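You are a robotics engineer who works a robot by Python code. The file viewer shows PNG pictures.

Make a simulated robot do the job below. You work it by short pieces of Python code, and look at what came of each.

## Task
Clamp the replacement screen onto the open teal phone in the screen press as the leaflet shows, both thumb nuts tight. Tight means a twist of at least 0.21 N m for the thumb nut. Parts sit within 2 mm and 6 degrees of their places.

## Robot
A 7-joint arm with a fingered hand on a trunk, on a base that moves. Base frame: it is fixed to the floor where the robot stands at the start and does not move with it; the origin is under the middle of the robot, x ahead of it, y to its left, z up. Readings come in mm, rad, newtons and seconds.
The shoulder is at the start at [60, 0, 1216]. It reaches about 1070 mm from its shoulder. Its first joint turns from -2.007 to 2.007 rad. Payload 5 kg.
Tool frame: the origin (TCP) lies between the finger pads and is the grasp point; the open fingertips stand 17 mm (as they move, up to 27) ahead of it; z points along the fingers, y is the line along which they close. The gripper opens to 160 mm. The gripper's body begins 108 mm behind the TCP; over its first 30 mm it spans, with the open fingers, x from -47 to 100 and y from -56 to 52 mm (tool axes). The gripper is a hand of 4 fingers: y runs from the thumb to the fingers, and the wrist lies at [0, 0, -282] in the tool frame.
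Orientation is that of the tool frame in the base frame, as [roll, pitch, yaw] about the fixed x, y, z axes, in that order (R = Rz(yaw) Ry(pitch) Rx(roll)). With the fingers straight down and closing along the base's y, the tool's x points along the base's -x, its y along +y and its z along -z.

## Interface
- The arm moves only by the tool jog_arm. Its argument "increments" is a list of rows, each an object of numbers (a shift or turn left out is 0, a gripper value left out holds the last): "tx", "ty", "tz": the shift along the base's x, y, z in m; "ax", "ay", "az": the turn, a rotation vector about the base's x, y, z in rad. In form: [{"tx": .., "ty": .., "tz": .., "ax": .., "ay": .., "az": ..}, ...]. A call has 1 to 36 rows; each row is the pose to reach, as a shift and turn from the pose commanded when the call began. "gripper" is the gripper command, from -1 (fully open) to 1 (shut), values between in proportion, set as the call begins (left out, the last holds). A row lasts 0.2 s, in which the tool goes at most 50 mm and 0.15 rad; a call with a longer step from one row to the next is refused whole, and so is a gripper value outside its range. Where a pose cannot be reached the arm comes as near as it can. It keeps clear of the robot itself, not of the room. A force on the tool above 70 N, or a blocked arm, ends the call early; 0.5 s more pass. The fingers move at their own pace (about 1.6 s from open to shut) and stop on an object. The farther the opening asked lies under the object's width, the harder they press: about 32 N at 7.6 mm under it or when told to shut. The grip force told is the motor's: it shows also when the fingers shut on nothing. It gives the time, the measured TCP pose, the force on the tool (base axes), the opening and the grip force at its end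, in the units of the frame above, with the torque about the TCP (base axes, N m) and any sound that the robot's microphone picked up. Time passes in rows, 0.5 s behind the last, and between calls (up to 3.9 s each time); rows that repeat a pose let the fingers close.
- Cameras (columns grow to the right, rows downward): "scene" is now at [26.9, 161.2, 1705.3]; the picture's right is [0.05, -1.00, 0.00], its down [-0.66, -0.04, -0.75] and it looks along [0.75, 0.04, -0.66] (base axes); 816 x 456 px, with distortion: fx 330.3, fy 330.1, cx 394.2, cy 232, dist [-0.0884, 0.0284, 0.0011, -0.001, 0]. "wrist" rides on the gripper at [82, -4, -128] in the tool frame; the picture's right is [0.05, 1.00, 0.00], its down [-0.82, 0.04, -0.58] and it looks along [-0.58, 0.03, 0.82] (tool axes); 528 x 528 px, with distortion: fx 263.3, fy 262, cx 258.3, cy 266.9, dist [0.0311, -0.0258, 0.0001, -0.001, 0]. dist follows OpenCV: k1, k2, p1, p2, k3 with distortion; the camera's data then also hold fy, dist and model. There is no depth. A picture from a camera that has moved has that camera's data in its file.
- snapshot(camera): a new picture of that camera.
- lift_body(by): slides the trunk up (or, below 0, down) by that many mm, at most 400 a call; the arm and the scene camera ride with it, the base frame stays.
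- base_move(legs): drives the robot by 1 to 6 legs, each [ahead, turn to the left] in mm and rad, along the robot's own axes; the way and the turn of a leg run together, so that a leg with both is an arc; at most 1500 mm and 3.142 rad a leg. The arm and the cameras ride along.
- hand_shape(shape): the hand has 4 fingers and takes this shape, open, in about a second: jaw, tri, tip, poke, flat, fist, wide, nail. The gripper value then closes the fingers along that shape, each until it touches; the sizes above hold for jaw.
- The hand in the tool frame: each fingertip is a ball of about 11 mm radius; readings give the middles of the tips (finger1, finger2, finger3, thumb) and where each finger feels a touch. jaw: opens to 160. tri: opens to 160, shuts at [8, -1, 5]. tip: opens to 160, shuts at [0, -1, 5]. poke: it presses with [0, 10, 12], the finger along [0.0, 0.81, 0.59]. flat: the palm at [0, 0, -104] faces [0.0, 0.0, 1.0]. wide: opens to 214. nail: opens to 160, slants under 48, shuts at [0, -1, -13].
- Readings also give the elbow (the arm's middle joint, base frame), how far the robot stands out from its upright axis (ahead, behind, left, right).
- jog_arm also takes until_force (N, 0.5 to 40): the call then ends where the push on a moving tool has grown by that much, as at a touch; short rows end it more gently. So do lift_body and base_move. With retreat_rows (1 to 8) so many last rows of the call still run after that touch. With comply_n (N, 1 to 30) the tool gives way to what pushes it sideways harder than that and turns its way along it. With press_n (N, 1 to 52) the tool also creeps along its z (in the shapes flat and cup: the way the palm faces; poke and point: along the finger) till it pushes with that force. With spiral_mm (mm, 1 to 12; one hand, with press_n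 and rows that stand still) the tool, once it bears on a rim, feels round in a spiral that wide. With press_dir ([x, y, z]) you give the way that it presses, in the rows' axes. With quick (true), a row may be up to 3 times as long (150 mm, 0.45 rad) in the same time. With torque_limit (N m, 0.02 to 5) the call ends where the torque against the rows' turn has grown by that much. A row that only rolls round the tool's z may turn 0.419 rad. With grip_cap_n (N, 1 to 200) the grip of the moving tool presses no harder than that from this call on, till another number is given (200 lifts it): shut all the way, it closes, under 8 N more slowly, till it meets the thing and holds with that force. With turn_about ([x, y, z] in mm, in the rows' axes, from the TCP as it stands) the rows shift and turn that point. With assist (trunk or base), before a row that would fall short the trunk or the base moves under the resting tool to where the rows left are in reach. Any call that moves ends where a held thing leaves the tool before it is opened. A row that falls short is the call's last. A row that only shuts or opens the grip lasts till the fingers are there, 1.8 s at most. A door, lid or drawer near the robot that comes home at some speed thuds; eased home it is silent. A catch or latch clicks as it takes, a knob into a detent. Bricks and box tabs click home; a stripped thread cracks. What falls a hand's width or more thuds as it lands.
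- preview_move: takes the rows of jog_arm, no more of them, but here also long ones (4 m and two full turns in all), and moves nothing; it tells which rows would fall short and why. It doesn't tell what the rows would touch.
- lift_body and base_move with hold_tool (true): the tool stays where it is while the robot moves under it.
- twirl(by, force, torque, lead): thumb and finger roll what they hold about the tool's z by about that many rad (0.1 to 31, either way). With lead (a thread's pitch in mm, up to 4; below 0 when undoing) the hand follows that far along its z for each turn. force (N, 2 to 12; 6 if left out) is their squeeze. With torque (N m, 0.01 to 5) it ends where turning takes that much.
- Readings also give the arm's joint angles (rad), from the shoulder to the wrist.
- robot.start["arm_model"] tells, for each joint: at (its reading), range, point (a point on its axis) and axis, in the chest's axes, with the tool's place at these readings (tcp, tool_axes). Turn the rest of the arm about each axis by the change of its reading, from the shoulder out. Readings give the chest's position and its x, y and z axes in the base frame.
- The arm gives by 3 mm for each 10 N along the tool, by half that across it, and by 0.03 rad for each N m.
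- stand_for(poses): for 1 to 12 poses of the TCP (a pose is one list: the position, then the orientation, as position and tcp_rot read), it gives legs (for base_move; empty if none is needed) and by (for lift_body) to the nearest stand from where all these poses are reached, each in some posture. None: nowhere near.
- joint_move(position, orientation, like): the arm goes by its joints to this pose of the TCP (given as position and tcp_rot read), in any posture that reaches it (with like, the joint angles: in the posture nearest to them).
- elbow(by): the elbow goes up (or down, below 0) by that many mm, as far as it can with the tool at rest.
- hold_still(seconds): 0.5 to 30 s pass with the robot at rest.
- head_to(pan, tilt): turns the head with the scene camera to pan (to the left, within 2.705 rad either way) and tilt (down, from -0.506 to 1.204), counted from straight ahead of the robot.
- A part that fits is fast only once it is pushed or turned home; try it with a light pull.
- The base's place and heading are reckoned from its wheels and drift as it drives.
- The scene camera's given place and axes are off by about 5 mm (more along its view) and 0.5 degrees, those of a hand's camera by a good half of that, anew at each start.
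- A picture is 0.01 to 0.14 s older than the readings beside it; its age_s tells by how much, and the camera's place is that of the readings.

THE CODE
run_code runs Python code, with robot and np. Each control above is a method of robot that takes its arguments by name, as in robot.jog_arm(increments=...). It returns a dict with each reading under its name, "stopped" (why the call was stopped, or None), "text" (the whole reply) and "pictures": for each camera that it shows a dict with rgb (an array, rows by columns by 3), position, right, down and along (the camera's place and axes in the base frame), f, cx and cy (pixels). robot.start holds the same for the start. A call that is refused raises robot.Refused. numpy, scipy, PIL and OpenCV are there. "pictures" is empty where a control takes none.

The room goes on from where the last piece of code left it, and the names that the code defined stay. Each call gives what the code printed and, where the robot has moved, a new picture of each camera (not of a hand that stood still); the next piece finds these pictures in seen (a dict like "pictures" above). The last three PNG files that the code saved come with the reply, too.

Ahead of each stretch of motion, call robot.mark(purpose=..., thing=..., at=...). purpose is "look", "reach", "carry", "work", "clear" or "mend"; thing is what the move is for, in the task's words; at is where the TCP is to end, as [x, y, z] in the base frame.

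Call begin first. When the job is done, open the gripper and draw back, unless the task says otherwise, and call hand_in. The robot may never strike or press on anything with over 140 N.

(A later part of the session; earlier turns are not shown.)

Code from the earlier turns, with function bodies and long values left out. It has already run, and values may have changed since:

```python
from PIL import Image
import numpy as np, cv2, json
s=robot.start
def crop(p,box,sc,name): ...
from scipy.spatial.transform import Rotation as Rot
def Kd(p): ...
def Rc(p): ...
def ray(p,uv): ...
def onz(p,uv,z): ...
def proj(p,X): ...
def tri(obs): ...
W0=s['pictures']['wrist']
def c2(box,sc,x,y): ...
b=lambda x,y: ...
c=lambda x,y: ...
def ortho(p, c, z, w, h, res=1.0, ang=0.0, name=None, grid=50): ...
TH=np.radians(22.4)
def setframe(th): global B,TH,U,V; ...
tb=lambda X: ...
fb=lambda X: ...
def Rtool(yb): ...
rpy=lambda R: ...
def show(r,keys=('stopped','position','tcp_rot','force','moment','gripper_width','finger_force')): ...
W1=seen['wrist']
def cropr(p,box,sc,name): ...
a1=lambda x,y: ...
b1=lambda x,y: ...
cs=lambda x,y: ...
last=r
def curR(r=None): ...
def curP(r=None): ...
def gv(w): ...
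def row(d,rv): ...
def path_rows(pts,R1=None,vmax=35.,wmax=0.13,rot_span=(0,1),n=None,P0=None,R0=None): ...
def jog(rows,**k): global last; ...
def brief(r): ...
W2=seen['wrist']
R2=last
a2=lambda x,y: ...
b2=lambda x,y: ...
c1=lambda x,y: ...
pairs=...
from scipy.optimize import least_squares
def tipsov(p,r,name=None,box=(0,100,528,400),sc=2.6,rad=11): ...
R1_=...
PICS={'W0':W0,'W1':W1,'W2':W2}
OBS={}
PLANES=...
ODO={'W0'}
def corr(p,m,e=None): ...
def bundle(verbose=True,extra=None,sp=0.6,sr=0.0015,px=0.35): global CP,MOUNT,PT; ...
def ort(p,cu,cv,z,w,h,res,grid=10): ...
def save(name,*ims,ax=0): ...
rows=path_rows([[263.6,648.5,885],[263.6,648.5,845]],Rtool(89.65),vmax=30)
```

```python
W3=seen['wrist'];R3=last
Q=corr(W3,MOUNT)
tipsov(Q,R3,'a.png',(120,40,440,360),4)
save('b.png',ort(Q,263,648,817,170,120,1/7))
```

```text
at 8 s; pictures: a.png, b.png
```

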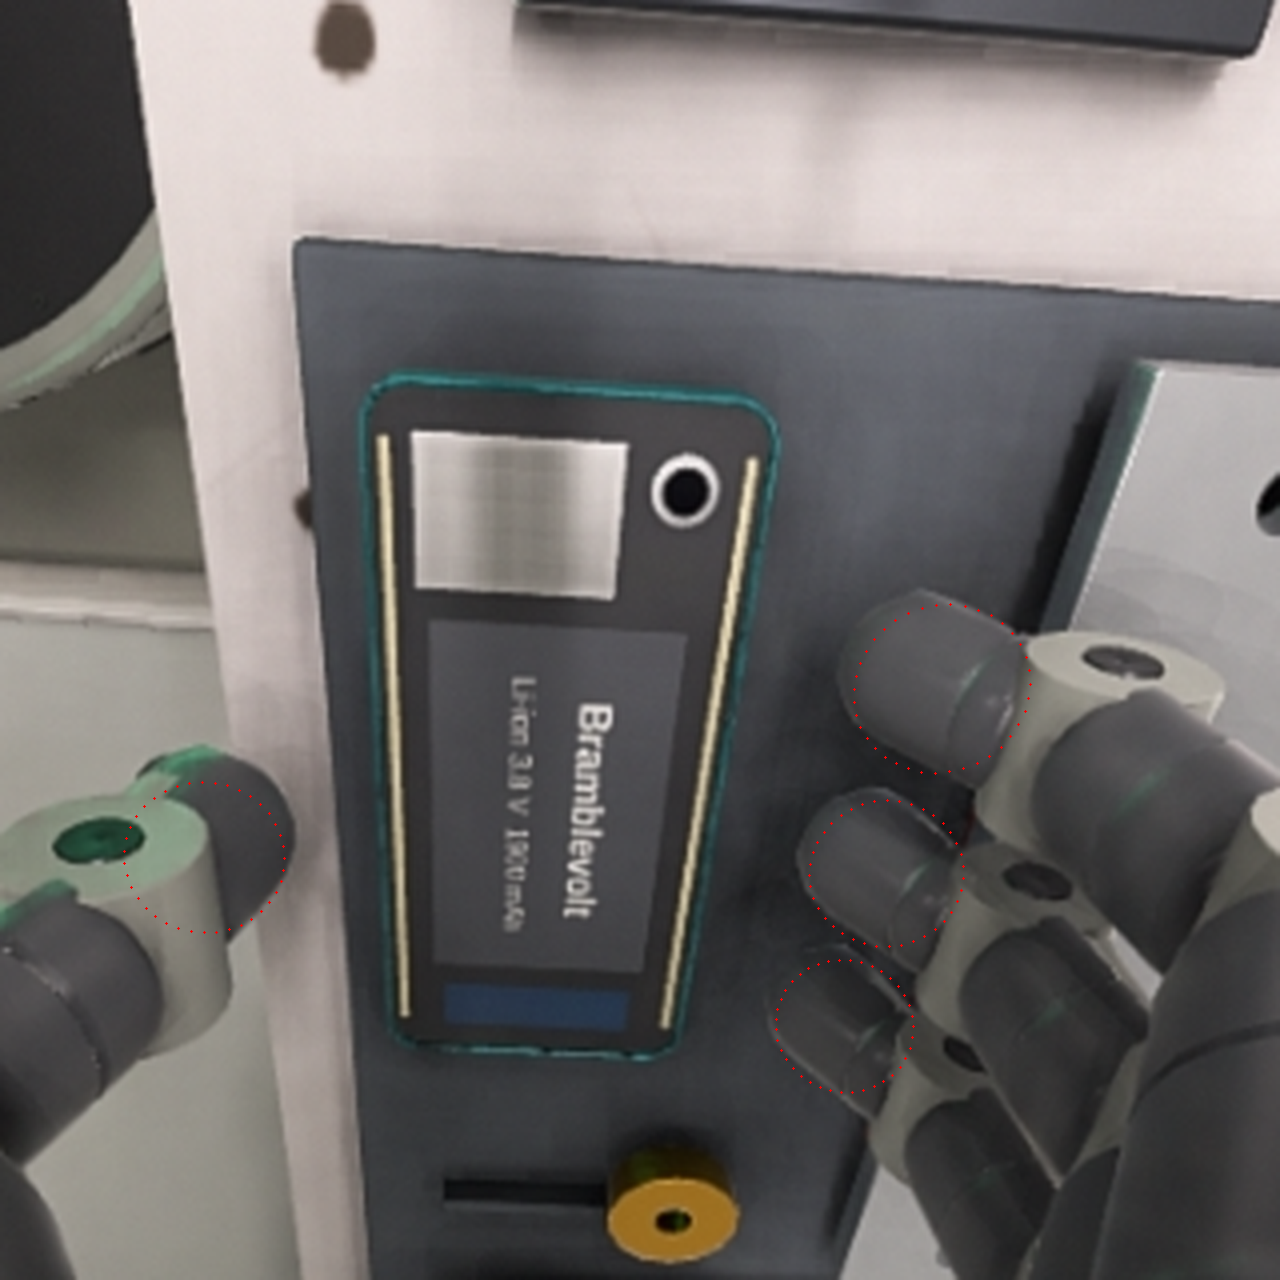

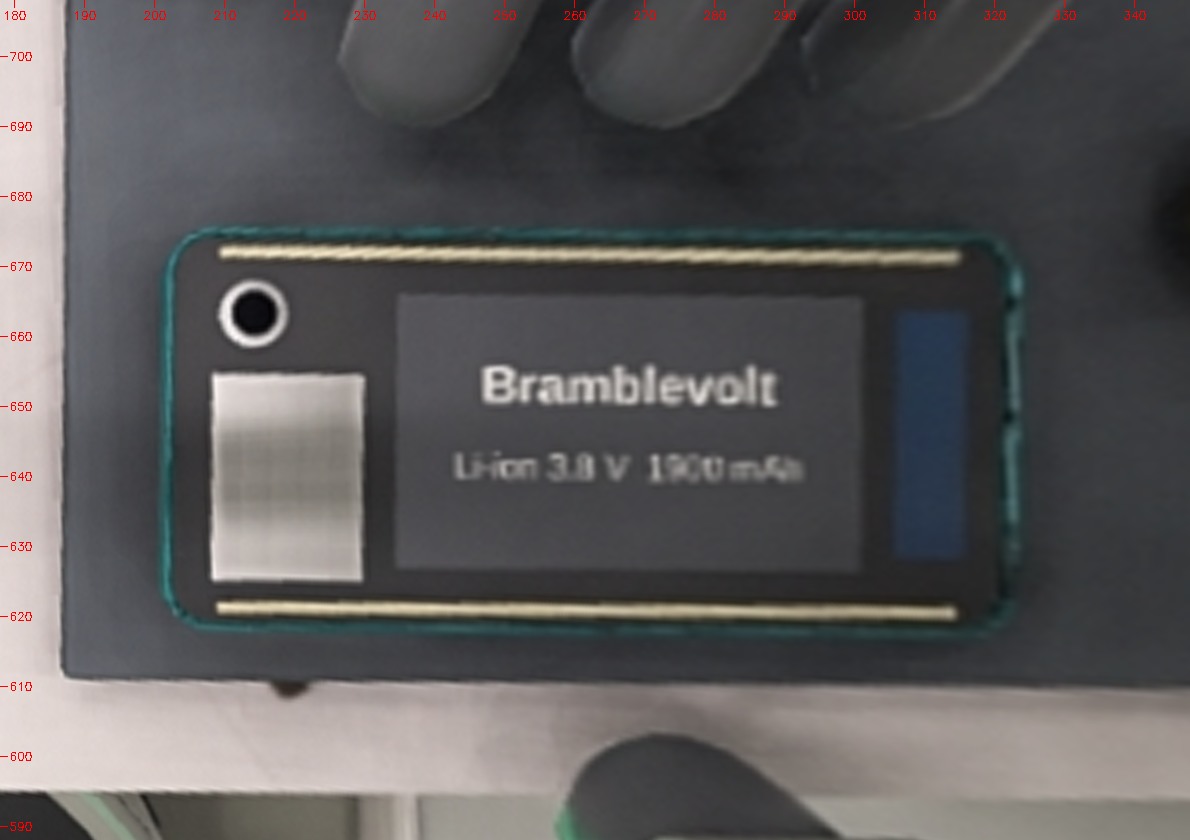

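```python
def patch(p,Xb,half=7,res=0.2):
    return cv2.cvtColor(ortho(p,fb(Xb),Xb[2],2*half,2*half,res,TH,None,0),cv2.COLOR_RGB2GRAY).astype('f4')
def match(pr,Xr,pn,Xn,half=6,srch=5,res=0.2):
    T=patch(pr,Xr,half,res);I=patch(pn,Xn,half+srch,res)
    # equal blur
    dr=np.linalg.norm(pr['position']-fb(Xr))/pr['f'];dn=np.linalg.norm(pn['position']-fb(Xn))/pn['f']
    sg=0.7*np.sqrt(abs(dr*dr-dn*dn))/res
    if sg>.3:
        if dr<dn:T=cv2.GaussianBlur(T,(0,0),sg)
        else:I=cv2.GaussianBlur(I,(0,0),sg)
    M=cv2.matchTemplate(I,T,cv2.TM_CCOEFF_NORMED);_,mx,_,(x,y)=cv2.minMaxLoc(M)
    if x in(0,M.shape[1]-1) or y in(0,M.shape[0]-1): return None,0
    dx=(M[y,x-1]-M[y,x+1])/(2*(M[y,x-1]-2*M[y,x]+M[y,x+1]));dy=(M[y-1,x]-M[y+1,x])/(2*(M[y-1,x]-2*M[y,x]+M[y+1,x]))
    d=np.array([(x+dx-(I.shape[1]-T.shape[1])/2)*res,-(y+dy-(I.shape[0]-T.shape[0])/2)*res,0])
    return np.array(Xn)+d,mx
def addview(k,p,names,thr=.9,ref=None,half=6):
    PICS[k]=p;q=CP.get(k) or corr(p,MOUNT);out=[]
    for n in names:
        X=PT[n];uv=proj(q,fb(X))[0]
        if not(6<uv[0]<522 and 6<uv[1]<522):continue
        ks=[j for j in OBS[n] if j!=k and j in CP]
        j=ref if ref in ks else min(ks,key=lambda j:np.linalg.norm(CP[j]['position']-fb(X)))
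        Xr=tb(onz(CP[j],OBS[n][j],X[2]));Y,sc=match(CP[j],Xr,q,X,half)
        if sc>thr: OBS[n][k]=tuple(proj(q,fb(Y))[0]);out.append((n,round(sc,2),(Y-X)[:2].round(1).tolist()))
        else: out.append((n,'x',round(sc,2)))
    print(k,out)
def newpt(n,k,Xb):
    OBS[n]={k:tuple(proj(CP[k],fb(Xb))[0])};PT[n]=np.array(Xb,float)
for n,X in dict(bt1=(235.6,668,816.5),bt2=(235.6,628.3,816.5),bt3=(302.8,667.5,816.5),bt4=(302.6,628,816.5),ad1=(210,674,817),ad2=(210,622.8,817),ad3=(317,673.3,817),ad4=(316.8,622,817),txt=(270,654.5,816.5)).items(): newpt(n,'W2',X)
new=['bt1','bt2','bt3','bt4','ad1','ad2','ad3','ad4','txt']
PLANES+= [['bt1','bt2','bt3','bt4','txt'],['ad1','ad2','ad3','ad4']]
addview('W1',W1,new+['cam','stain','matFL','matBL','plBL','holeL'],ref='W2',half=5)
addview('W3',W3,new+['cam','stain','matFL','matBL','matFR','plBL','plFL','holeL','nutA','sh1','sh2','d_nr','d_nl','d_fr','d_fl','prFR','prBR'],thr=.85,half=5)
for n in [n for n in OBS if len(OBS[n])<2]: del OBS[n]
bundle(sp=.8,sr=.002,px=.3)
```

```text
W1 [('bt1', 'x', 0.84), ('bt2', 'x', 0.78), ('bt3', 0.93, [-0.0, -0.1]), ('bt4', 0.91, [0.2, 0.4]), ('ad1', 0.98, [-0.3, 0.2]), ('ad2', 0.95, [-0.2, 0.1]), ('ad3', 0.94, [0.4, 0.2]), ('ad4', 0.94, [0.2, 0.1]), ('txt', 0.95, [0.3, 0.2]), ('cam', 0.94, [-0.1, 0.1]), ('stain', 0.99, [-0.0, -0.2]), ('matFL', 0.99, [-0.3, -0.0]), ('matBL', 0.99, [0.2, -0.2]), ('plBL', 'x', 0.76), ('holeL', 0.94, [0.2, 0.6])]
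W3 [('bt1', 0.98, [-1.1, -2.0]), ('bt2', 0.96, [-1.0, -1.5]), ('bt3', 0.95, [-1.5, -2.1]), ('bt4', 0.98, [-1.6, -1.6]), ('ad1', 0.98, [-0.8, -2.0]), ('ad2', 0.98, [-0.8, -1.5]), ('ad3', 0.97, [-1.7, -2.1]), ('ad4', 0.97, [-2.1, -1.6]), ('txt', 0.96, [-1.3, -1.8]), ('cam', 0.97, [-0.8, -2.0]), ('stain', 0.99, [-0.3, -1.3]), ('matFL', 0.99, [-0.9, -1.3]), ('matFR', 0.99, [-1.7, -2.0]), ('plBL', 0.99, [-0.4, -2.7]), ('plFL', 0.98, [-0.9, -2.9]), ('holeL', 0.94, [-0.7, -2.6]), ('nutA', 0.99, [-1.6, -2.0]), ('sh1', 0.99, [-1.2, -1.3]), ('sh2', 0.97, [-0.7, -2.0]), ('d_nr', 0.96, [-2.5, -2.5]), ('d_nl', 0.98, [-2.5, -2.0]), ('d_fr', 0.98, [-1.7, -1.8]), ('d_fl', 0.99, [-2.0, -1.9]), ('prFR', 0.97, [-0.0, -1.9]), ('prBR', 0.98, [-0.4, -2.6])]
cost 33.853316819330956 126 mount [ 1.05 -2.78 -1.87] [0.21 0.03 0.1 ] +- [0.96 1.84 2.38] [0.1  0.19 0.24]
W0 [0.27 2.28 0.38] [ 0.01 -0.06 -0.02]
W1 [-0.14 -0.23 -0.07] [ 0.01 -0.03  0.  ]
W2 [-0.81  0.19 -0.69] [-0.02 -0.03 -0.02]
W3 [ 1.02 -0.03  0.35] [0.07 0.07 0.02]
nutA [374.33 681.33 815.94] [1.18 1.16 3.28] [0.1, 0.1, 0.1, 0.1]
nutB [455.57 776.19 815.92] [1.68 1.52 3.28] [0.0, 0.1, 0.1]
holeL [209.9  748.09 820.23] [1.02 1.   3.27] [0.2, 0.1, 0.0]
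matFL [187.67 609.2  799.74] [1.04 1.   3.32] [0.1, 0.3, 0.2]
matBL [189.14 803.28 799.75] [1.22 1.22 3.32] [0.2, 0.1]
matFR [489.01 607.08 799.8 ] [1.6  1.69 3.32] [0.3, 0.3, 0.5, 0.2]
matBR [491.1  801.84 799.72] [1.91 1.71 3.32] [0.3, 0.5, 0.2]
cam [214.32 665.05 814.36] [0.92 0.91 3.41] [0.0, 0.0, 0.0]
sh1 [230.17 626.28 815.39] [0.96 0.93 3.34] [0.6, 0.1, 0.2]
sh2 [208.26 656.49 815.43] [0.93 0.91 3.34] [0.4, 0.2, 0.1]
d_nr [466.28 631.29 814.04] [1.49 1.53 3.27] [0.3, 0.1, 0.2, 0.4]
d_nl [417.59 632.5  814.02] [1.31 1.33 3.27] [0.2, 0.2, 0.5, 0.2]
d_fr [469.5  730.29 804.66] [1.63 1.56 3.33] [0.5, 0.2, 0.4, 0.3]
d_fl [420.69 731.48 804.61] [1.44 1.36 3.33] [0.5, 0.2, 0.3, 0.3]
plFR [391.93 722.1  820.24] [1.31 1.23 3.27] [0.0, 0.0, 0.0]
plFL [194.71 722.88 820.2 ] [0.97 0.98 3.27] [0.5, 0.2, 0.3]
plBL [194.78 772.42 820.29] [1.1  1.09 3.27] [0.6, 0.1, 0.2]
rod [381.17 627.96 807.65] [1.2  1.24 3.34] [0.4, 0.4, 0.3]
stain [165.54 617.17 797.06] [1.09 1.03 3.65] [0.2, 0.0, 0.1]
studR [145.8  684.62 842.33] [1.01 1.16 3.74] [0.2, 0.1]
prFR [160.7  639.33 806.79] [1.03 1.03 3.44] [0.4, 0.4, 0.2]
prBR [160.79 729.17 806.79] [1.08 1.12 3.44] [0.5, 0.3, 0.1]
holeR [377.58 746.48 820.24] [1.35 1.21 3.27] [0.1, 0.0]
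bt1 [235.12 667.92 813.84] [0.91 0.89 3.27] [0.1, 0.0]
bt2 [235.24 627.93 813.84] [0.96 0.92 3.27] [0.1, 0.1]
bt3 [302.92 667.31 813.84] [0.97 0.94 3.27] [0.1, 0.1, 0.1]
bt4 [302.79 627.71 813.84] [1.   0.98 3.27] [0.1, 0.2, 0.1]
ad1 [209.32 674.02 814.2 ] [0.91 0.91 3.27] [0.1, 0.2, 0.1]
ad2 [209.39 622.32 814.2 ] [0.98 0.94 3.27] [0.0, 0.2, 0.1]
ad3 [317.44 673.3  814.16] [1.   0.97 3.27] [0.1, 0.2, 0.1]
ad4 [317.1  621.52 814.17] [1.03 1.02 3.27] [0.1, 0.1, 0.2]
txt [269.94 654.36 813.83] [0.93 0.9  3.27] [0.1, 0.1, 0.0]
at 8 s; pictures: none, as the robot has not moved
```

```python
def brow(du=0,dv=0,dz=0,rv=(0,0,0)): return row(fb([du,dv,dz]),fb(rv))
zs=[-4,-9,-14,-18,-21,-23]+list(np.arange(-24.2,-36,-1.2))
rows=[brow(0.6*min(1,z/-14),-0.3*min(1,z/-14),z,(0,0,np.radians(-.15)*min(1,z/-14))) for z in zs]
r=jog(rows,until_force=2.5);print(r['text'])
```

```text
t 9.6 stop stopped in row 7: the force on the tool changed by as much as was asked; the commanded pose now lies on the row's line, as far along as the tool got | pos [263.26 649.48 824.7 ] yaw 89.78 tilt(u,v) 0.06 -0.21 | F [-0.48 -0.12  1.  ] M [0.04 0.01 0.  ] | w 77.5 f 0.1
    {'fingertips': [[29.9, 49.1, 5.8], [0.0, 49.0, 6.4], [-30.0, 48.9, 5.7], [-0.7, -51.5, 4.0]], 'touch': [[31.1, 50.2, 19.2], [1.4, 49.9, 18.4], [-30.2, 49.9, 19.0], None], 'joint angles': [0.325, 0.77, -0.244, 2.105, 0.452, 0.377, -1.107], "joints allow a turn about the tool's z of": [5.061, -3.142], 'stopped in row 7': "the force on the tool changed by as much as was asked; the commanded pose now lies on the row's line, as far along as the tool got"}
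time_s: 9.6
position: [700.8, 4.1, 824.7]
tcp_rot: [-3.138, 0.001, 1.958]
force: [-0.3, 0.4, 1.0]
moment: [0.02, -0.03, 0.0]
gripper_width: 77.5
finger_force: 0.1
shape: jaw
fingertips: [[29.9, 49.1, 5.8], [0.0, 49.0, 6.4], [-30.0, 48.9, 5.7], [-0.7, -51.5, 4.0]]
touch: [[31.1, 50.2, 19.2], [1.4, 49.9, 18.4], [-30.2, 49.9, 19.0], -]
joint angles: [0.325, 0.77, -0.244, 2.105, 0.452, 0.377, -1.107]
elbow: [559.3, 80.4, 1466.7]
joints allow a turn about the tool's z of: [5.061, -3.142]
trunk travel left (down, up): [-825.0, 165.0]
robot x, y, heading: [208.7, 42.6, 0.396]
stands out: [525.0, 302.0, 345.0, 345.0]
chest position: [208.9, 43.3, 1215.6]
chest axes: [[0.9211, 0.3892, 0.0], [-0.3892, 0.9211, 0.0], [0.0, 0.0, 1.0]]
head pan, tilt: [-0.449, 0.92]
stopped in row 7: the force on the tool changed by as much as was asked; the commanded pose now lies on the row's line, as far along as the tool got
at 10 s; pictures: scene, wrist
```

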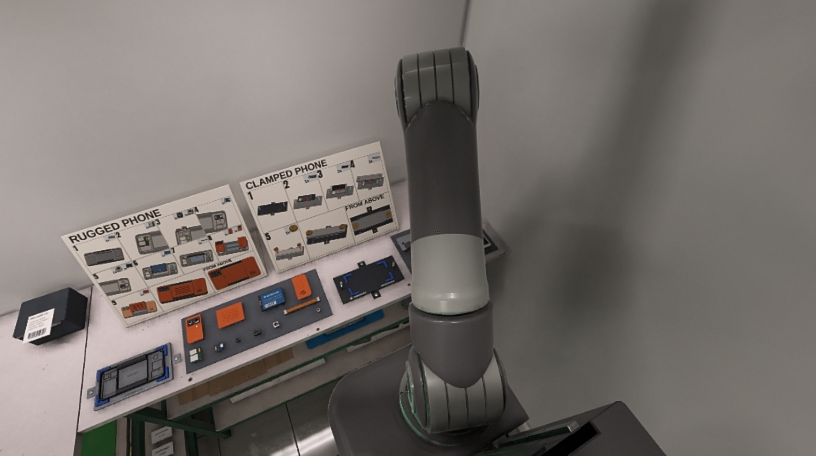

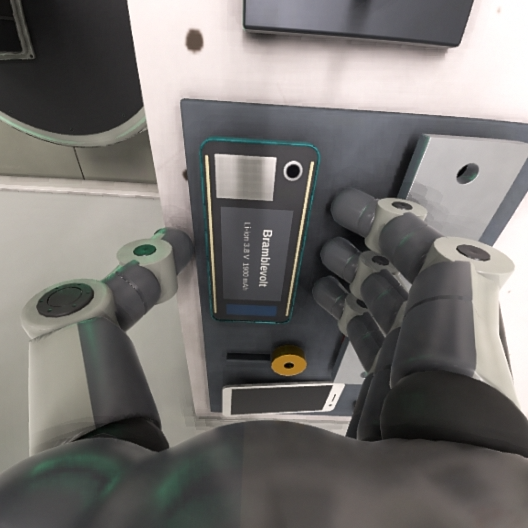

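```python
W4=seen['wrist'];R4=last
addview('W4',W4,new+['cam','stain','matFL','matFR','plBL','plFL','holeL','nutA','sh1','sh2','d_nr','d_nl','d_fr','d_fl','prFR','prBR'],thr=.9,half=5)
EX=lambda P:[(P['matFL'][2]-805.2)/0.7]
bundle(sp=.8,sr=.002,px=.3,extra=EX)
tipsov(CP['W4'],R4,'a.png',(120,100,440,360),4)
def toolfromcam(k):
    # tool pose implied by the fitted camera
    q=CP[k];p=PICS[k];return tb(q['position']-corr(p,MOUNT)['position'])
print(toolfromcam('W4'),tb(CP['W4']['position']),tb(CP['W3']['position']),tb(W4['position']),tb(W3['position']))
```

```text
W4 [('bt1', 0.98, [1.0, 0.6]), ('bt2', 0.98, [0.8, 0.6]), ('bt3', 0.98, [1.1, 0.5]), ('bt4', 0.97, [1.0, 0.5]), ('ad1', 0.98, [0.9, 0.6]), ('ad2', 0.99, [0.8, 0.6]), ('ad3', 0.98, [1.4, 0.5]), ('ad4', 0.97, [1.0, 0.5]), ('txt', 0.97, [0.9, 0.5]), ('cam', 0.99, [0.8, 0.5]), ('stain', 1.0, [0.9, 0.7]), ('matFL', 0.99, [0.8, 0.6]), ('matFR', 0.99, [3.4, -0.0]), ('plFL', 0.99, [0.8, 0.4]), ('holeL', 0.97, [0.9, 0.5]), ('nutA', 0.99, [1.9, 0.6]), ('sh1', 0.99, [0.7, 0.7]), ('sh2', 0.99, [0.7, 0.5]), ('d_nr', 0.96, [3.1, -0.2]), ('d_nl', 0.99, [2.0, 0.3]), ('d_fr', 0.99, [3.2, 1.0]), ('d_fl', 0.98, [2.1, 0.9]), ('prFR', 0.99, [1.0, 0.5]), ('prBR', 0.99, [0.9, 0.4])]
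cost 39.64454504807917 175 mount [ 0.91 -0.04 -5.4 ] [0.18 0.05 0.1 ] +- [0.91 0.94 1.35] [0.09 0.18 0.24]
W0 [0.89 2.79 0.4 ] [ 0.01 -0.07 -0.01]
W1 [-0.12 -0.18 -0.25] [ 0.01 -0.04 -0.01]
W2 [-0.58  0.17 -0.71] [-0.07 -0.06 -0.03]
W3 [ 1.23 -0.07  0.46] [0.01 0.03 0.02]
W4 [-0.34  0.01  0.39] [0.14 0.08 0.03]
nutA [374.34 681.23 821.02] [1.1  1.04 0.86] [0.1, 0.2, 0.1, 0.1, 0.1]
nutB [455.41 775.84 821.  ] [1.53 1.39 0.88] [0.1, 0.1, 0.1]
holeL [210.28 747.94 825.08] [0.94 0.93 0.95] [0.2, 0.1, 0.1, 0.0]
matFL [188.02 609.37 804.97] [0.95 0.94 0.7 ] [0.2, 0.3, 0.2, 0.1]
matBL [189.58 802.84 804.97] [1.11 1.13 0.73] [0.2, 0.1]
matFR [488.72 607.08 805.02] [1.55 1.44 0.73] [0.3, 0.2, 0.5, 0.2, 0.1]
matBR [490.81 801.35 804.93] [1.72 1.57 0.73] [0.3, 0.6, 0.2]
cam [214.67 665.04 819.23] [0.86 0.85 1.24] [0.0, 0.0, 0.0, 0.0]
sh1 [230.49 626.41 820.09] [0.88 0.88 1.08] [0.6, 0.1, 0.1, 0.2]
sh2 [208.62 656.51 820.13] [0.86 0.86 1.09] [0.4, 0.2, 0.2, 0.1]
d_nr [466.07 631.14 819.16] [1.44 1.31 0.82] [0.4, 0.1, 0.3, 0.3, 0.3]
d_nl [417.45 632.5  819.09] [1.25 1.16 0.82] [0.1, 0.2, 0.5, 0.2, 0.1]
d_fr [469.37 730.08 809.74] [1.51 1.39 0.88] [0.5, 0.2, 0.4, 0.3, 0.1]
d_fl [420.57 731.28 809.67] [1.32 1.23 0.89] [0.5, 0.2, 0.3, 0.3, 0.1]
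plFR [391.99 721.96 825.1 ] [1.22 1.12 0.94] [0.0, 0.1, 0.1]
plFL [195.08 722.73 825.04] [0.9  0.91 0.95] [0.5, 0.3, 0.2, 0.1]
plBL [195.19 772.22 825.14] [1.01 1.01 0.95] [0.6, 0.1, 0.2]
rod [381.17 627.97 812.69] [1.16 1.1  1.07] [0.4, 0.4, 0.3]
stain [165.98 617.26 801.92] [1.   0.97 1.63] [0.2, 0.1, 0.1, 0.0]
studR [146.27 684.6  847.18] [0.95 1.07 2.05] [0.2, 0.1]
prFR [161.18 639.35 811.64] [0.94 0.95 1.25] [0.4, 0.5, 0.1, 0.1]
prBR [161.24 729.06 811.63] [1.01 1.02 1.24] [0.5, 0.3, 0.0, 0.1]
holeR [377.64 746.31 825.1 ] [1.25 1.12 0.95] [0.1, 0.0]
bt1 [235.46 667.91 818.78] [0.84 0.83 0.9 ] [0.0, 0.1, 0.1]
bt2 [235.54 628.03 818.78] [0.88 0.86 0.9 ] [0.1, 0.0, 0.1]
bt3 [303.1  667.28 818.79] [0.91 0.87 0.89] [0.1, 0.1, 0.1, 0.0]
bt4 [302.94 627.75 818.78] [0.94 0.9  0.89] [0.1, 0.2, 0.1, 0.1]
ad1 [209.68 674.   819.16] [0.85 0.85 0.9 ] [0.1, 0.2, 0.0, 0.0]
ad2 [209.75 622.42 819.17] [0.9  0.88 0.9 ] [0.1, 0.3, 0.1, 0.1]
ad3 [317.63 673.23 819.14] [0.94 0.89 0.89] [0.1, 0.1, 0.1, 0.1]
ad4 [317.2  621.58 819.12] [0.97 0.93 0.89] [0.1, 0.1, 0.1, 0.1]
txt [270.17 654.35 818.77] [0.86 0.84 0.89] [0.1, 0.1, 0.0, 0.0]
[-0.14 -0.31  0.39] [178.51 646.61 954.97] [177.08 645.55 976.94] [181.85 646.16 950.2 ] [179.75 643.67 972.1 ]
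at 10 s; pictures: a.png
```

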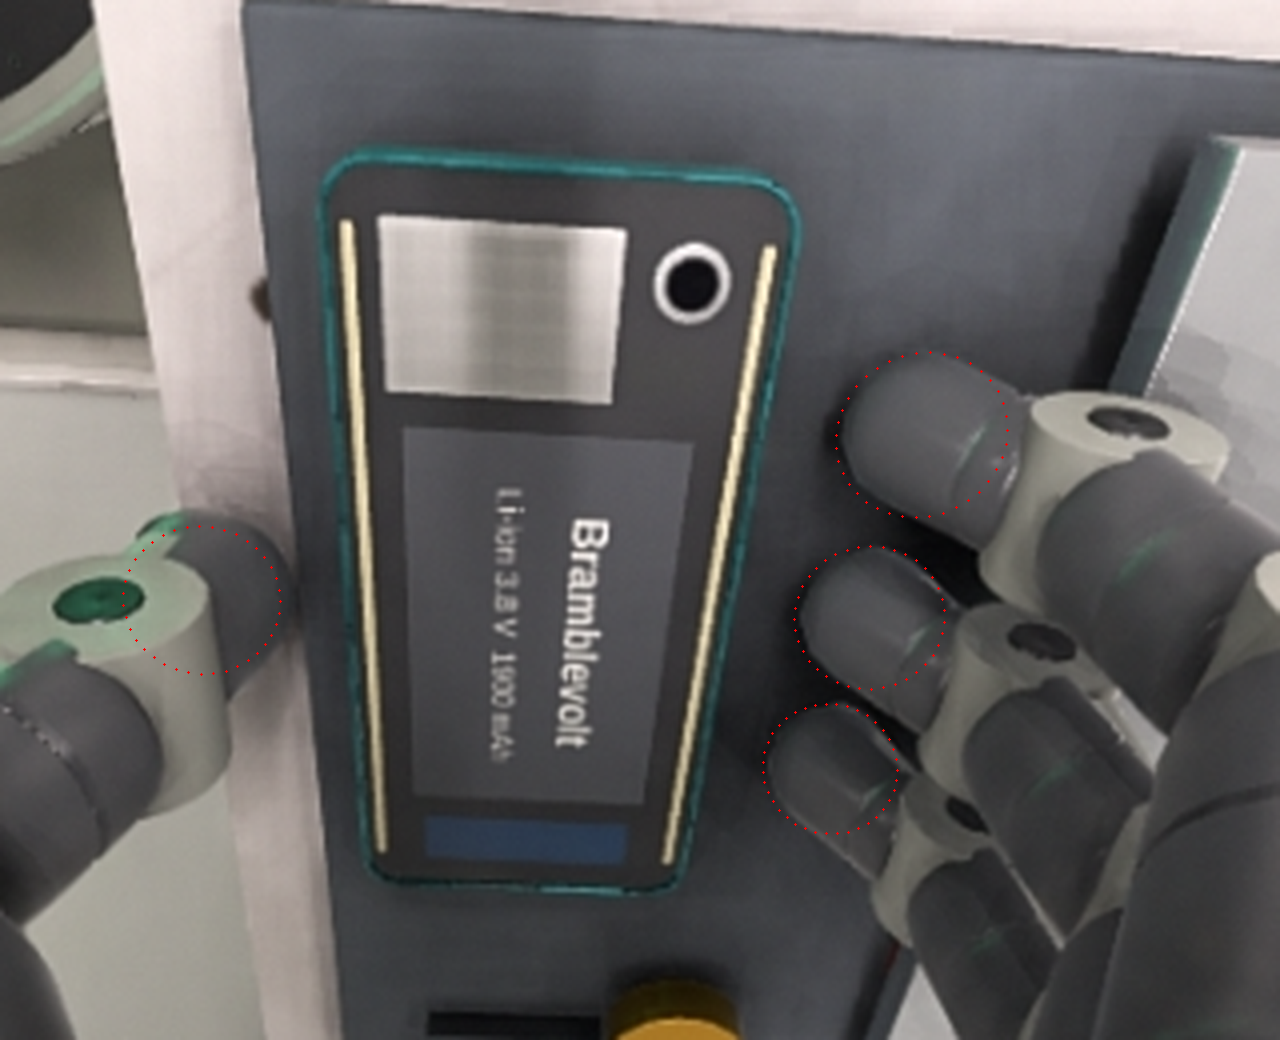

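```python
rows=[brow(0.4,-1.2,4.2)]*6
r=jog(rows,gripper=gv(45),grip_cap_n=15)
```

```text
t 11.2 stop None | pos [264.28 650.37 830.5 ] yaw 89.84 tilt(u,v) 0.17 -0.38 | F [0.44 3.17 6.7 ] M [-0.12 -0.   -0.03] | w 44.4 f 7.0
    {'mean force': [0.71, 0.41, 3.57], 'fingertips': [[30.0, 32.7, 6.3], [0.3, 33.4, 6.1], [-29.9, 32.5, 5.7], [-0.1, -31.2, 3.4]], 'touch': [[29.5, 24.0, 8.9], [-0.4, 24.0, 7.6], [-29.7, 24.2, 7.7], [-1.5, -34.5, 15.1]], 'joint angles': [0.311, 0.756, -0.258, 2.108, 0.436, 0.396, -1.101], "joints allow a turn about the tool's z of": [5.061, -3.142]}
at 11 s; pictures: scene, wrist
```

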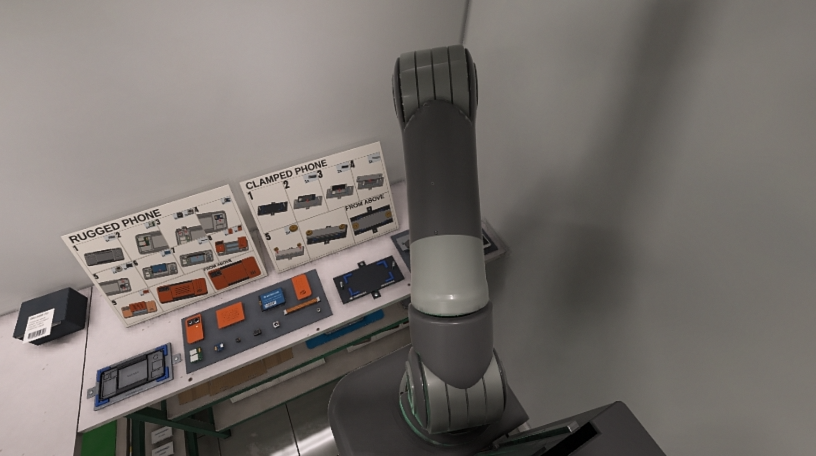

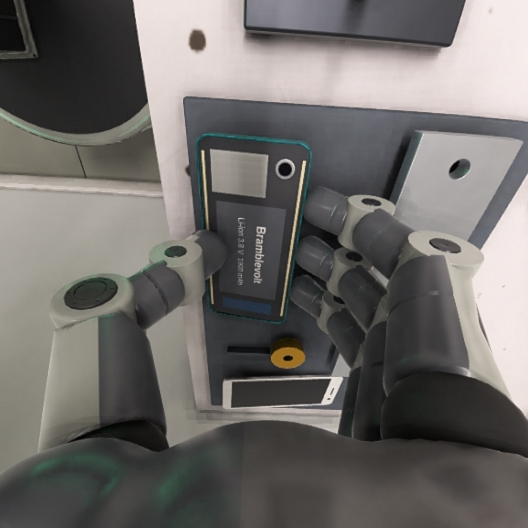

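```python
W5=seen['wrist'];R5=last
tipsov(corr(W5,MOUNT),R5,'a.png',(120,100,440,360),4)
crop(W0,(335,270,385,315),20,'b.png')
```

```text
at 11 s; pictures: a.png, b.png
```

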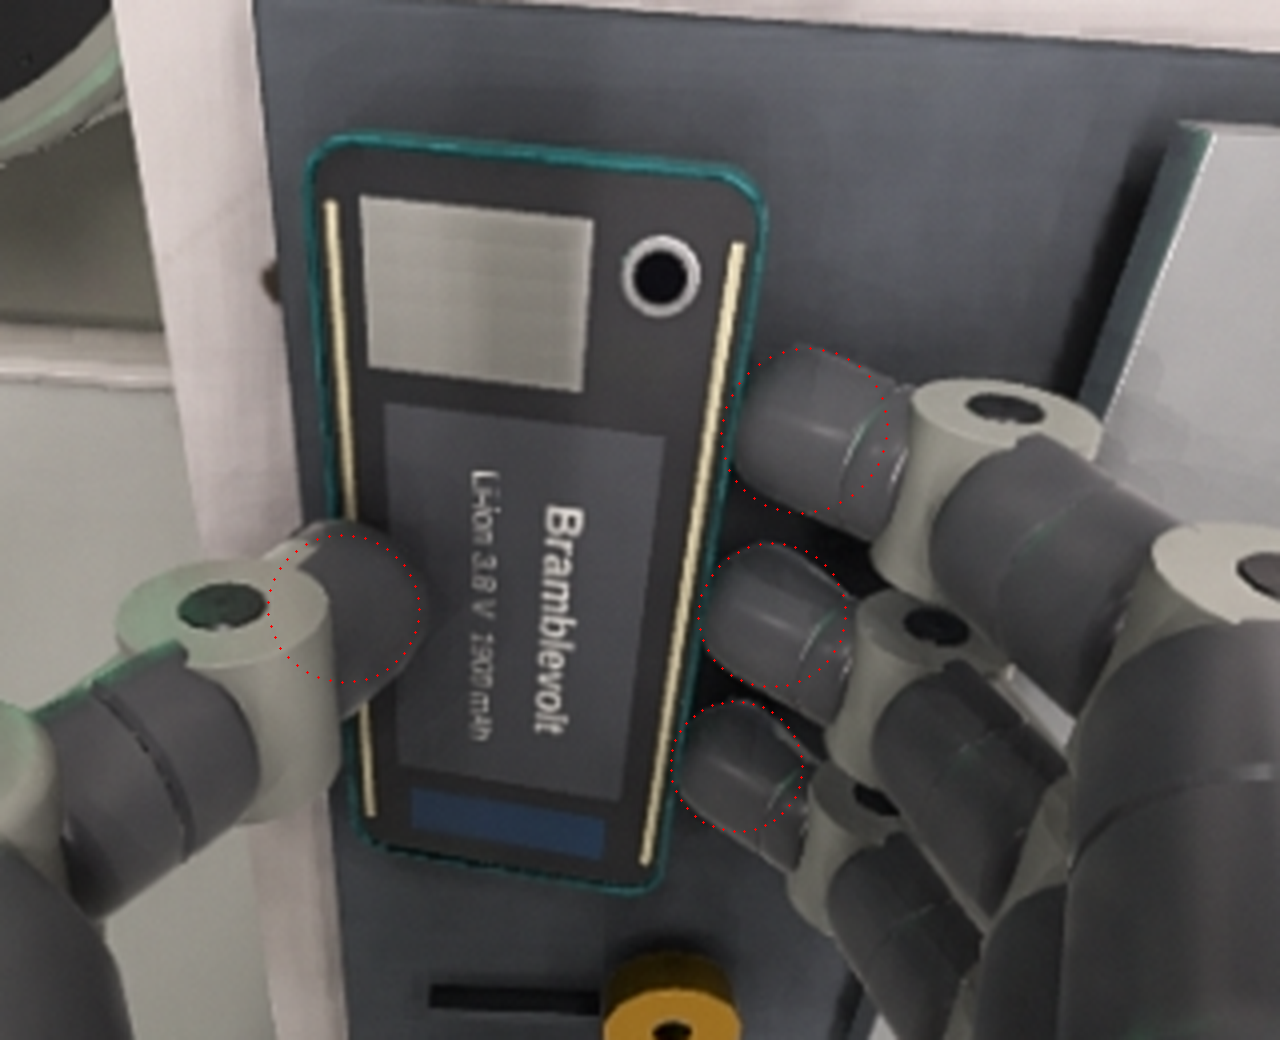

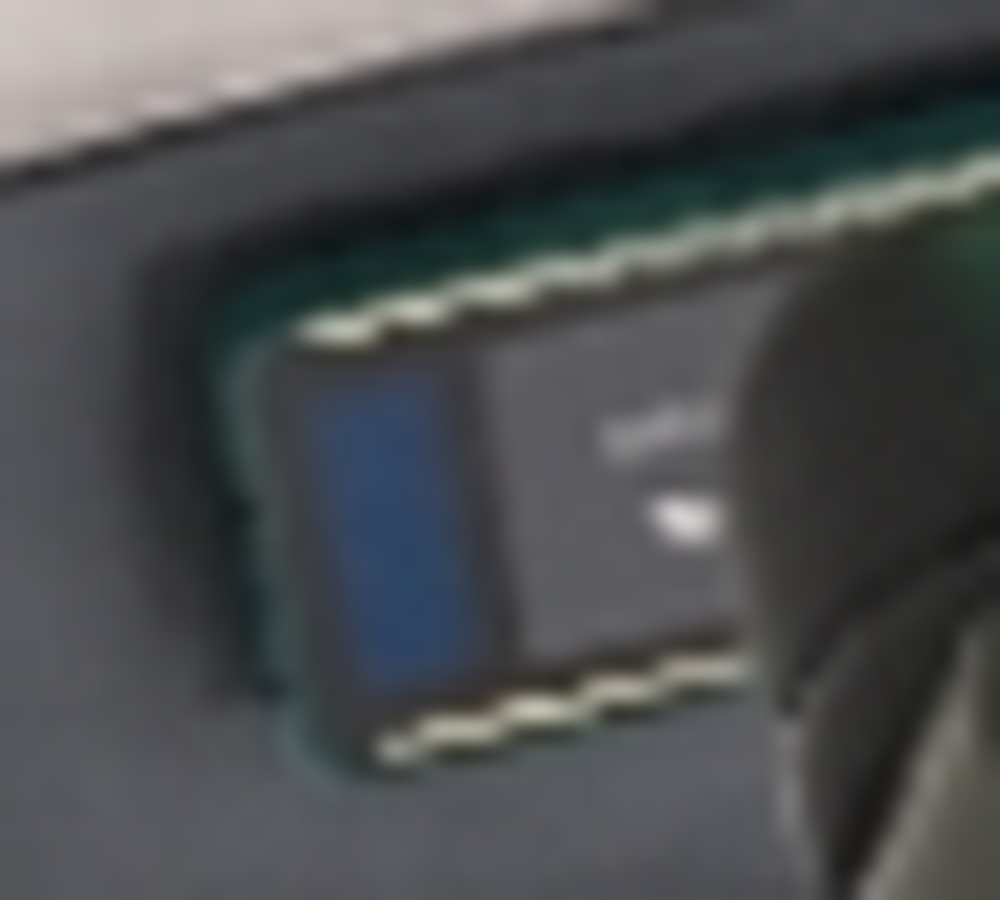

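```python
robot.mark(purpose='mend',thing='teal phone',at=[float(x) for x in fb([263.6,645,825])])
r=jog([brow(0,0,3.5),brow(0,0,7)])
r=jog([brow(0,-2,0)]*2,gripper=gv(78))
W6=r['pictures']['wrist'];R6=r
PICS['W6']=W6
addview('W6',W6,['stain','matFL','matFR','plBL','plFL','holeL','nutA','d_nr','d_nl','d_fr','d_fl','prFR','prBR'],thr=.9,half=5)
bundle(False,sp=.8,sr=.002,px=.3,extra=EX)
save('a.png',ort(CP['W6'],263,648,819,170,100,1/7),ort(CP['W4'],263,648,819,170,100,1/7))
```

```text
t 12.5 stop stopped in row 2: the held thing left the tool; the commanded pose is now the measured one | pos [263.33 646.75 835.3 ] yaw 89.78 tilt(u,v) 0.06 -0.26 | F [ 0.12 -0.48  0.4 ] M [-0.03 -0.06  0.05] | w 45.0 f 0.1
    {'fingertips': [[29.9, 32.3, 6.0], [0.3, 33.4, 6.1], [-29.9, 32.5, 5.7], [-0.9, -36.2, 3.8]], 'touch': [None, None, None, [-0.7, -35.8, 16.9]], 'joint angles': [0.312, 0.742, -0.26, 2.119, 0.433, 0.4, -1.103], "joints allow a turn about the tool's z of": [5.061, -3.142], 'stopped in row 2': 'the held thing left the tool; the commanded pose is now the measured one'}
t 13.3 stop None | pos [263.79 644.72 834.4 ] yaw 89.78 tilt(u,v) 0.06 -0.21 | F [ 0.9  0.6 -0.8] M [ 0.03 -0.04  0.01] | w 78.4 f 0.0
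    {'fingertips': [[29.4, 49.0, 5.1], [-0.4, 49.4, 6.0], [-29.8, 49.4, 5.6], [-0.2, -52.9, 4.6]], 'joint angles': [0.318, 0.738, -0.257, 2.128, 0.436, 0.393, -1.107], "joints allow a turn about the tool's z of": [5.061, -3.142]}
Traceback (most recent call last):
  File "code21", line 5, in <module>
    W6=r['pictures']['wrist'];R6=r
       ~~~~~~~~~~~~~^^^^^^^^^
KeyError: 'wrist'
at 13 s; pictures: scene, wrist
```

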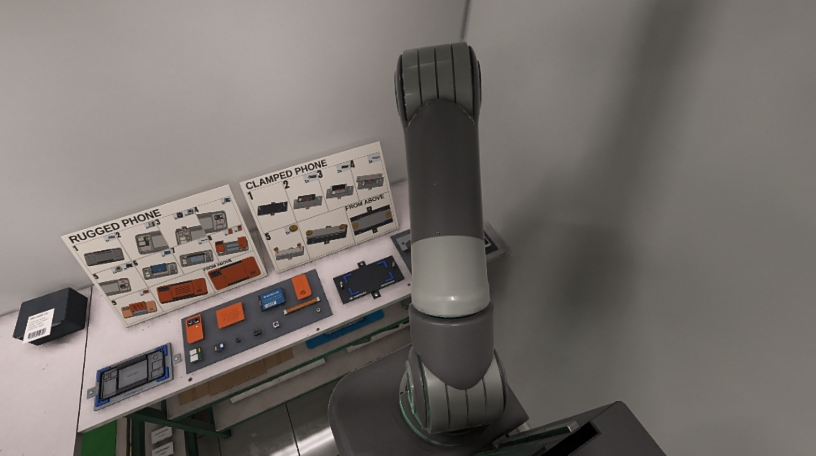

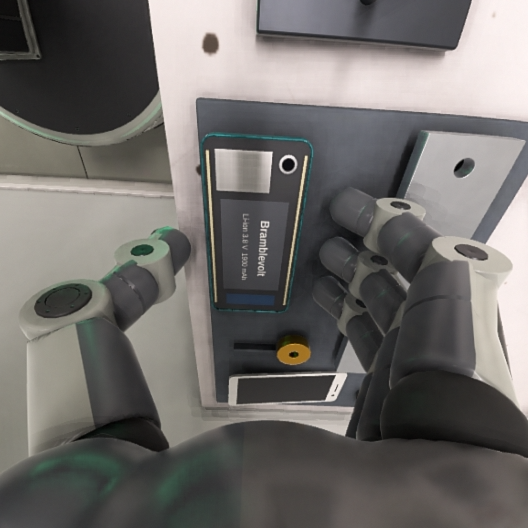

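```python
W6=seen['wrist'];R6=last
FIX=['stain','matFL','matFR','matBL','matBR','plBL','plFL','plFR','holeL','holeR','nutA','nutB','d_nr','d_nl','d_fr','d_fl','prFR','prBR']
addview('W6',W6,FIX,thr=.93,half=5)
bundle(False,sp=.8,sr=.002,px=.3,extra=EX)
save('a.png',ort(CP['W6'],263,648,819,170,100,1/7),ort(CP['W4'],263,648,819,170,100,1/7))
def toolpose(k):
    # TCP from the fitted camera and the mean camera-in-tool
    q=CP[k];R=Rc(q).T@CT_R;return tb(q['position']-R@CT_P),R
RS={'W0':s,'W1':R1_,'W2':R2,'W3':R3,'W4':R4,'W6':R6}
def calib():
    global CT_P,CT_R
    CT_P=np.mean([curR(RS[k]).T@(corr(PICS[k],MOUNT)['position']-curP(RS[k])) for k in RS],0)
    M=np.mean([Rc(corr(PICS[k],MOUNT))@curR(RS[k]) for k in RS],0);u_,_,v_=np.linalg.svd(M);CT_R=u_@v_
calib();print(CT_P)
for k in RS:
    P,R=toolpose(k);y=tb(R[:,1]);z=tb(R[:,2]);print(k,P,tb(RS[k]['position']),np.degrees([np.arctan2(y[1],y[0]),z[0],z[1]]))
for n in ['cam','ad1','ad2','ad3','ad4','txt']:
    Y,sc=match(CP['W4'],PT[n],CP['W6'],PT[n]+[0,-5,0],5);print(n,Y-PT[n],sc)
```

```text
W6 [('stain', 1.0, [-0.5, -0.7]), ('matFL', 1.0, [-0.6, -0.8]), ('matFR', 0.98, [-1.5, -1.3]), ('matBR', 'x', 0.64), ('plFL', 1.0, [-0.6, -1.1]), ('plFR', 'x', 0), ('holeL', 0.99, [-0.5, -1.0]), ('holeR', 'x', 0.61), ('nutA', 0.99, [-0.9, -1.0]), ('nutB', 'x', 0.37), ('d_nr', 0.96, [-1.7, -1.4]), ('d_nl', 0.98, [-1.1, -1.0]), ('d_fr', 0.99, [-1.2, -1.0]), ('d_fl', 1.0, [-1.3, -1.1]), ('prFR', 0.99, [-0.5, -0.9]), ('prBR', 1.0, [-0.5, -0.8])]
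cost 42.714341671758035 199 mount [ 1.16 -0.03 -5.57] [0.19 0.06 0.11] +- [0.9  0.91 1.25] [0.09 0.18 0.24]
[  85.12   -3.48 -130.77]
W0 [ 398.34  370.66 1042.76] [ 401.31  369.56 1042.8 ] [157.61   0.05   0.2 ]
W1 [ 264.94  706.91 1043.15] [ 265.1   706.16 1043.4 ] [-179.53    0.06    0.02]
W2 [263.41 656.06 930.01] [263.59 656.05 930.1 ] [89.78 -0.09  0.21]
W3 [262.02 648.05 846.25] [262.02 648.05 846.1 ] [89.76  0.01 -0.27]
W4 [263.43 649.45 824.26] [263.26 649.48 824.7 ] [89.78 -0.   -0.13]
W6 [263.55 644.18 835.35] [263.79 644.72 834.4 ] [89.78 -0.02 -0.21]
cam [-0.11 -6.74  0.  ] 0.9872819185256958
ad1 [-0.14 -6.77  0.  ] 0.9806353449821472
ad2 [ 0.11 -6.68  0.  ] 0.9121814370155334
ad3 [-0.09 -6.41  0.  ] 0.9849024415016174
ad4 [-0.22 -6.34  0.  ] 0.8994861841201782
txt [-0.12 -6.54  0.  ] 0.9738352298736572
at 13 s; pictures: a.png
```

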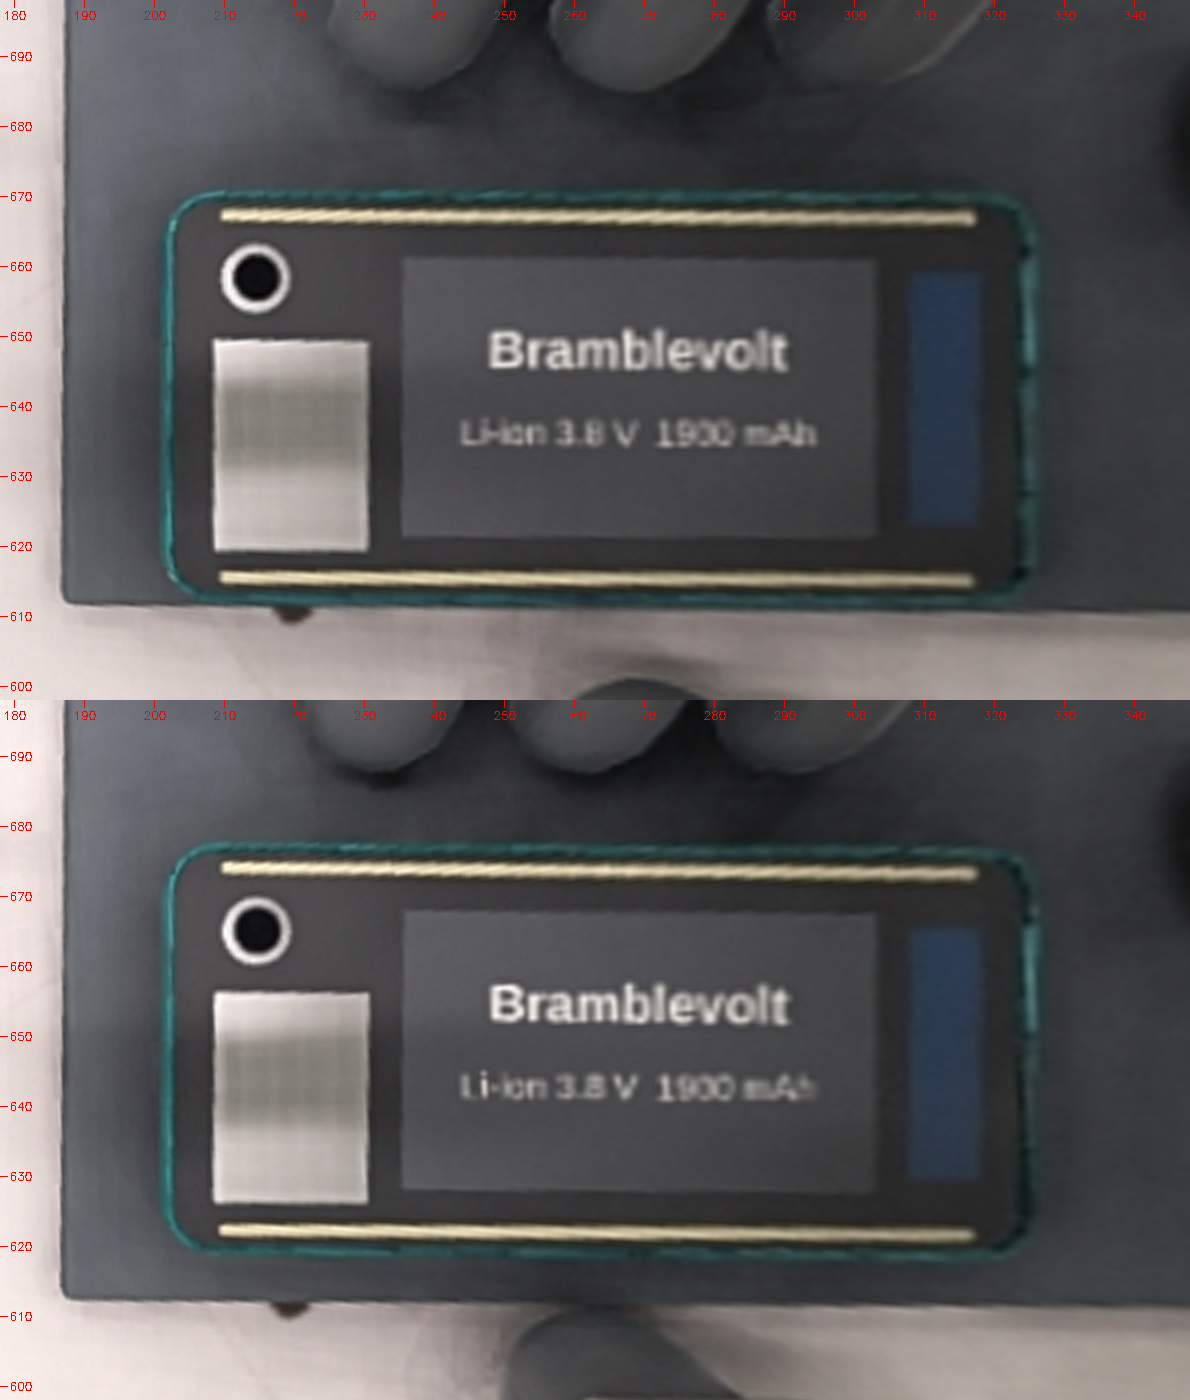

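```python
def Rt(yaw,tu=0,tv=0):
    # tu, tv: lean of the fingers' direction toward +u, +v (deg)
    return Rot.from_rotvec(fb([np.radians(tv),-np.radians(tu),0])).as_matrix()@Rtool(yaw)
rows=path_rows([[263.5,642.3,823.8]],Rt(89.8,0,2.2),n=4,P0=fb([263.6,644.4,835.0]))
r=jog(rows)
if abs(r['force'][2])<2.5 and r['position'][2]<825.2:
    r=jog([brow()]*6,gripper=gv(48),grip_cap_n=12)
```

```text
t 14.5 stop None | pos [263.81 643.2  824.  ] yaw 89.79 tilt(u,v) 0.24 2.04 | F [ 0.16 -0.39 -0.4 ] M [-0.03 -0.02  0.02] | w 77.5 f 0.0
    {'fingertips': [[29.4, 49.0, 5.1], [-0.4, 49.4, 6.0], [-29.8, 49.4, 5.6], [0.5, -52.0, 3.4]], 'joint angles': [0.4, 0.747, -0.178, 2.15, 0.494, 0.297, -1.143], "joints allow a turn about the tool's z of": [5.061, -3.316]}
t 16.5 stop None | pos [264.06 643.53 824.1 ] yaw 89.84 tilt(u,v) 0.06 2.27 | F [0.04 0.63 0.  ] M [ 0.01  0.04 -0.02] | w 55.4 f 11.9
    {'mean force': [0.31, 0.03, -0.24], 'fingertips': [[29.6, 37.3, 5.8], [0.2, 36.9, 6.0], [-30.4, 37.0, 6.2], [0.2, -40.5, 3.1]], 'touch': [[29.8, 28.8, 5.9], [0.8, 29.5, 6.0], [-29.8, 28.7, 6.2], [-0.3, -30.1, 4.2]], 'joint angles': [0.401, 0.747, -0.176, 2.15, 0.494, 0.297, -1.143], "joints allow a turn about the tool's z of": [5.061, -3.316]}
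at 17 s; pictures: scene, wrist
```

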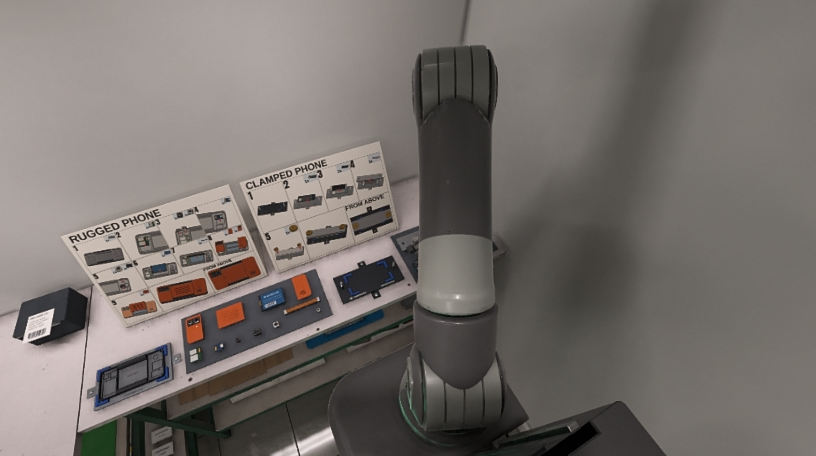

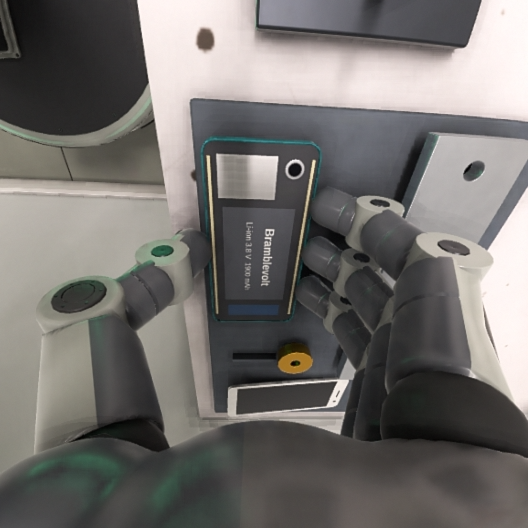

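```python
W7=seen['wrist'];R7=last
robot.mark(purpose='carry',thing='teal phone',at=[float(x) for x in fb([63.5,686,832])])
rows=path_rows([[264,645,900],[80,686,900],[63.5,686,862]],None,vmax=35)
r=jog(rows)
```

```text
t 19.1 stop None | pos [ 64.72 685.78 861.  ] yaw 89.67 tilt(u,v) -0.04 2.33 | F [-0.11 -0.28 -0.2 ] M [ 0.01 -0.04 -0.04] | w 55.5 f 12.2
    {'fingertips': [[29.6, 37.3, 5.8], [0.2, 36.9, 6.0], [-30.4, 37.0, 6.2], [0.2, -40.5, 3.1]], 'touch': [[30.2, 29.6, 6.3], [0.1, 29.1, 5.5], [-30.3, 29.6, 6.5], [0.2, -30.1, 3.9]], 'joint angles': [-0.178, 0.641, -0.272, 2.236, 0.52, 0.337, -0.693], "joints allow a turn about the tool's z of": [4.538, -3.665]}
at 19 s; pictures: scene, wrist
```

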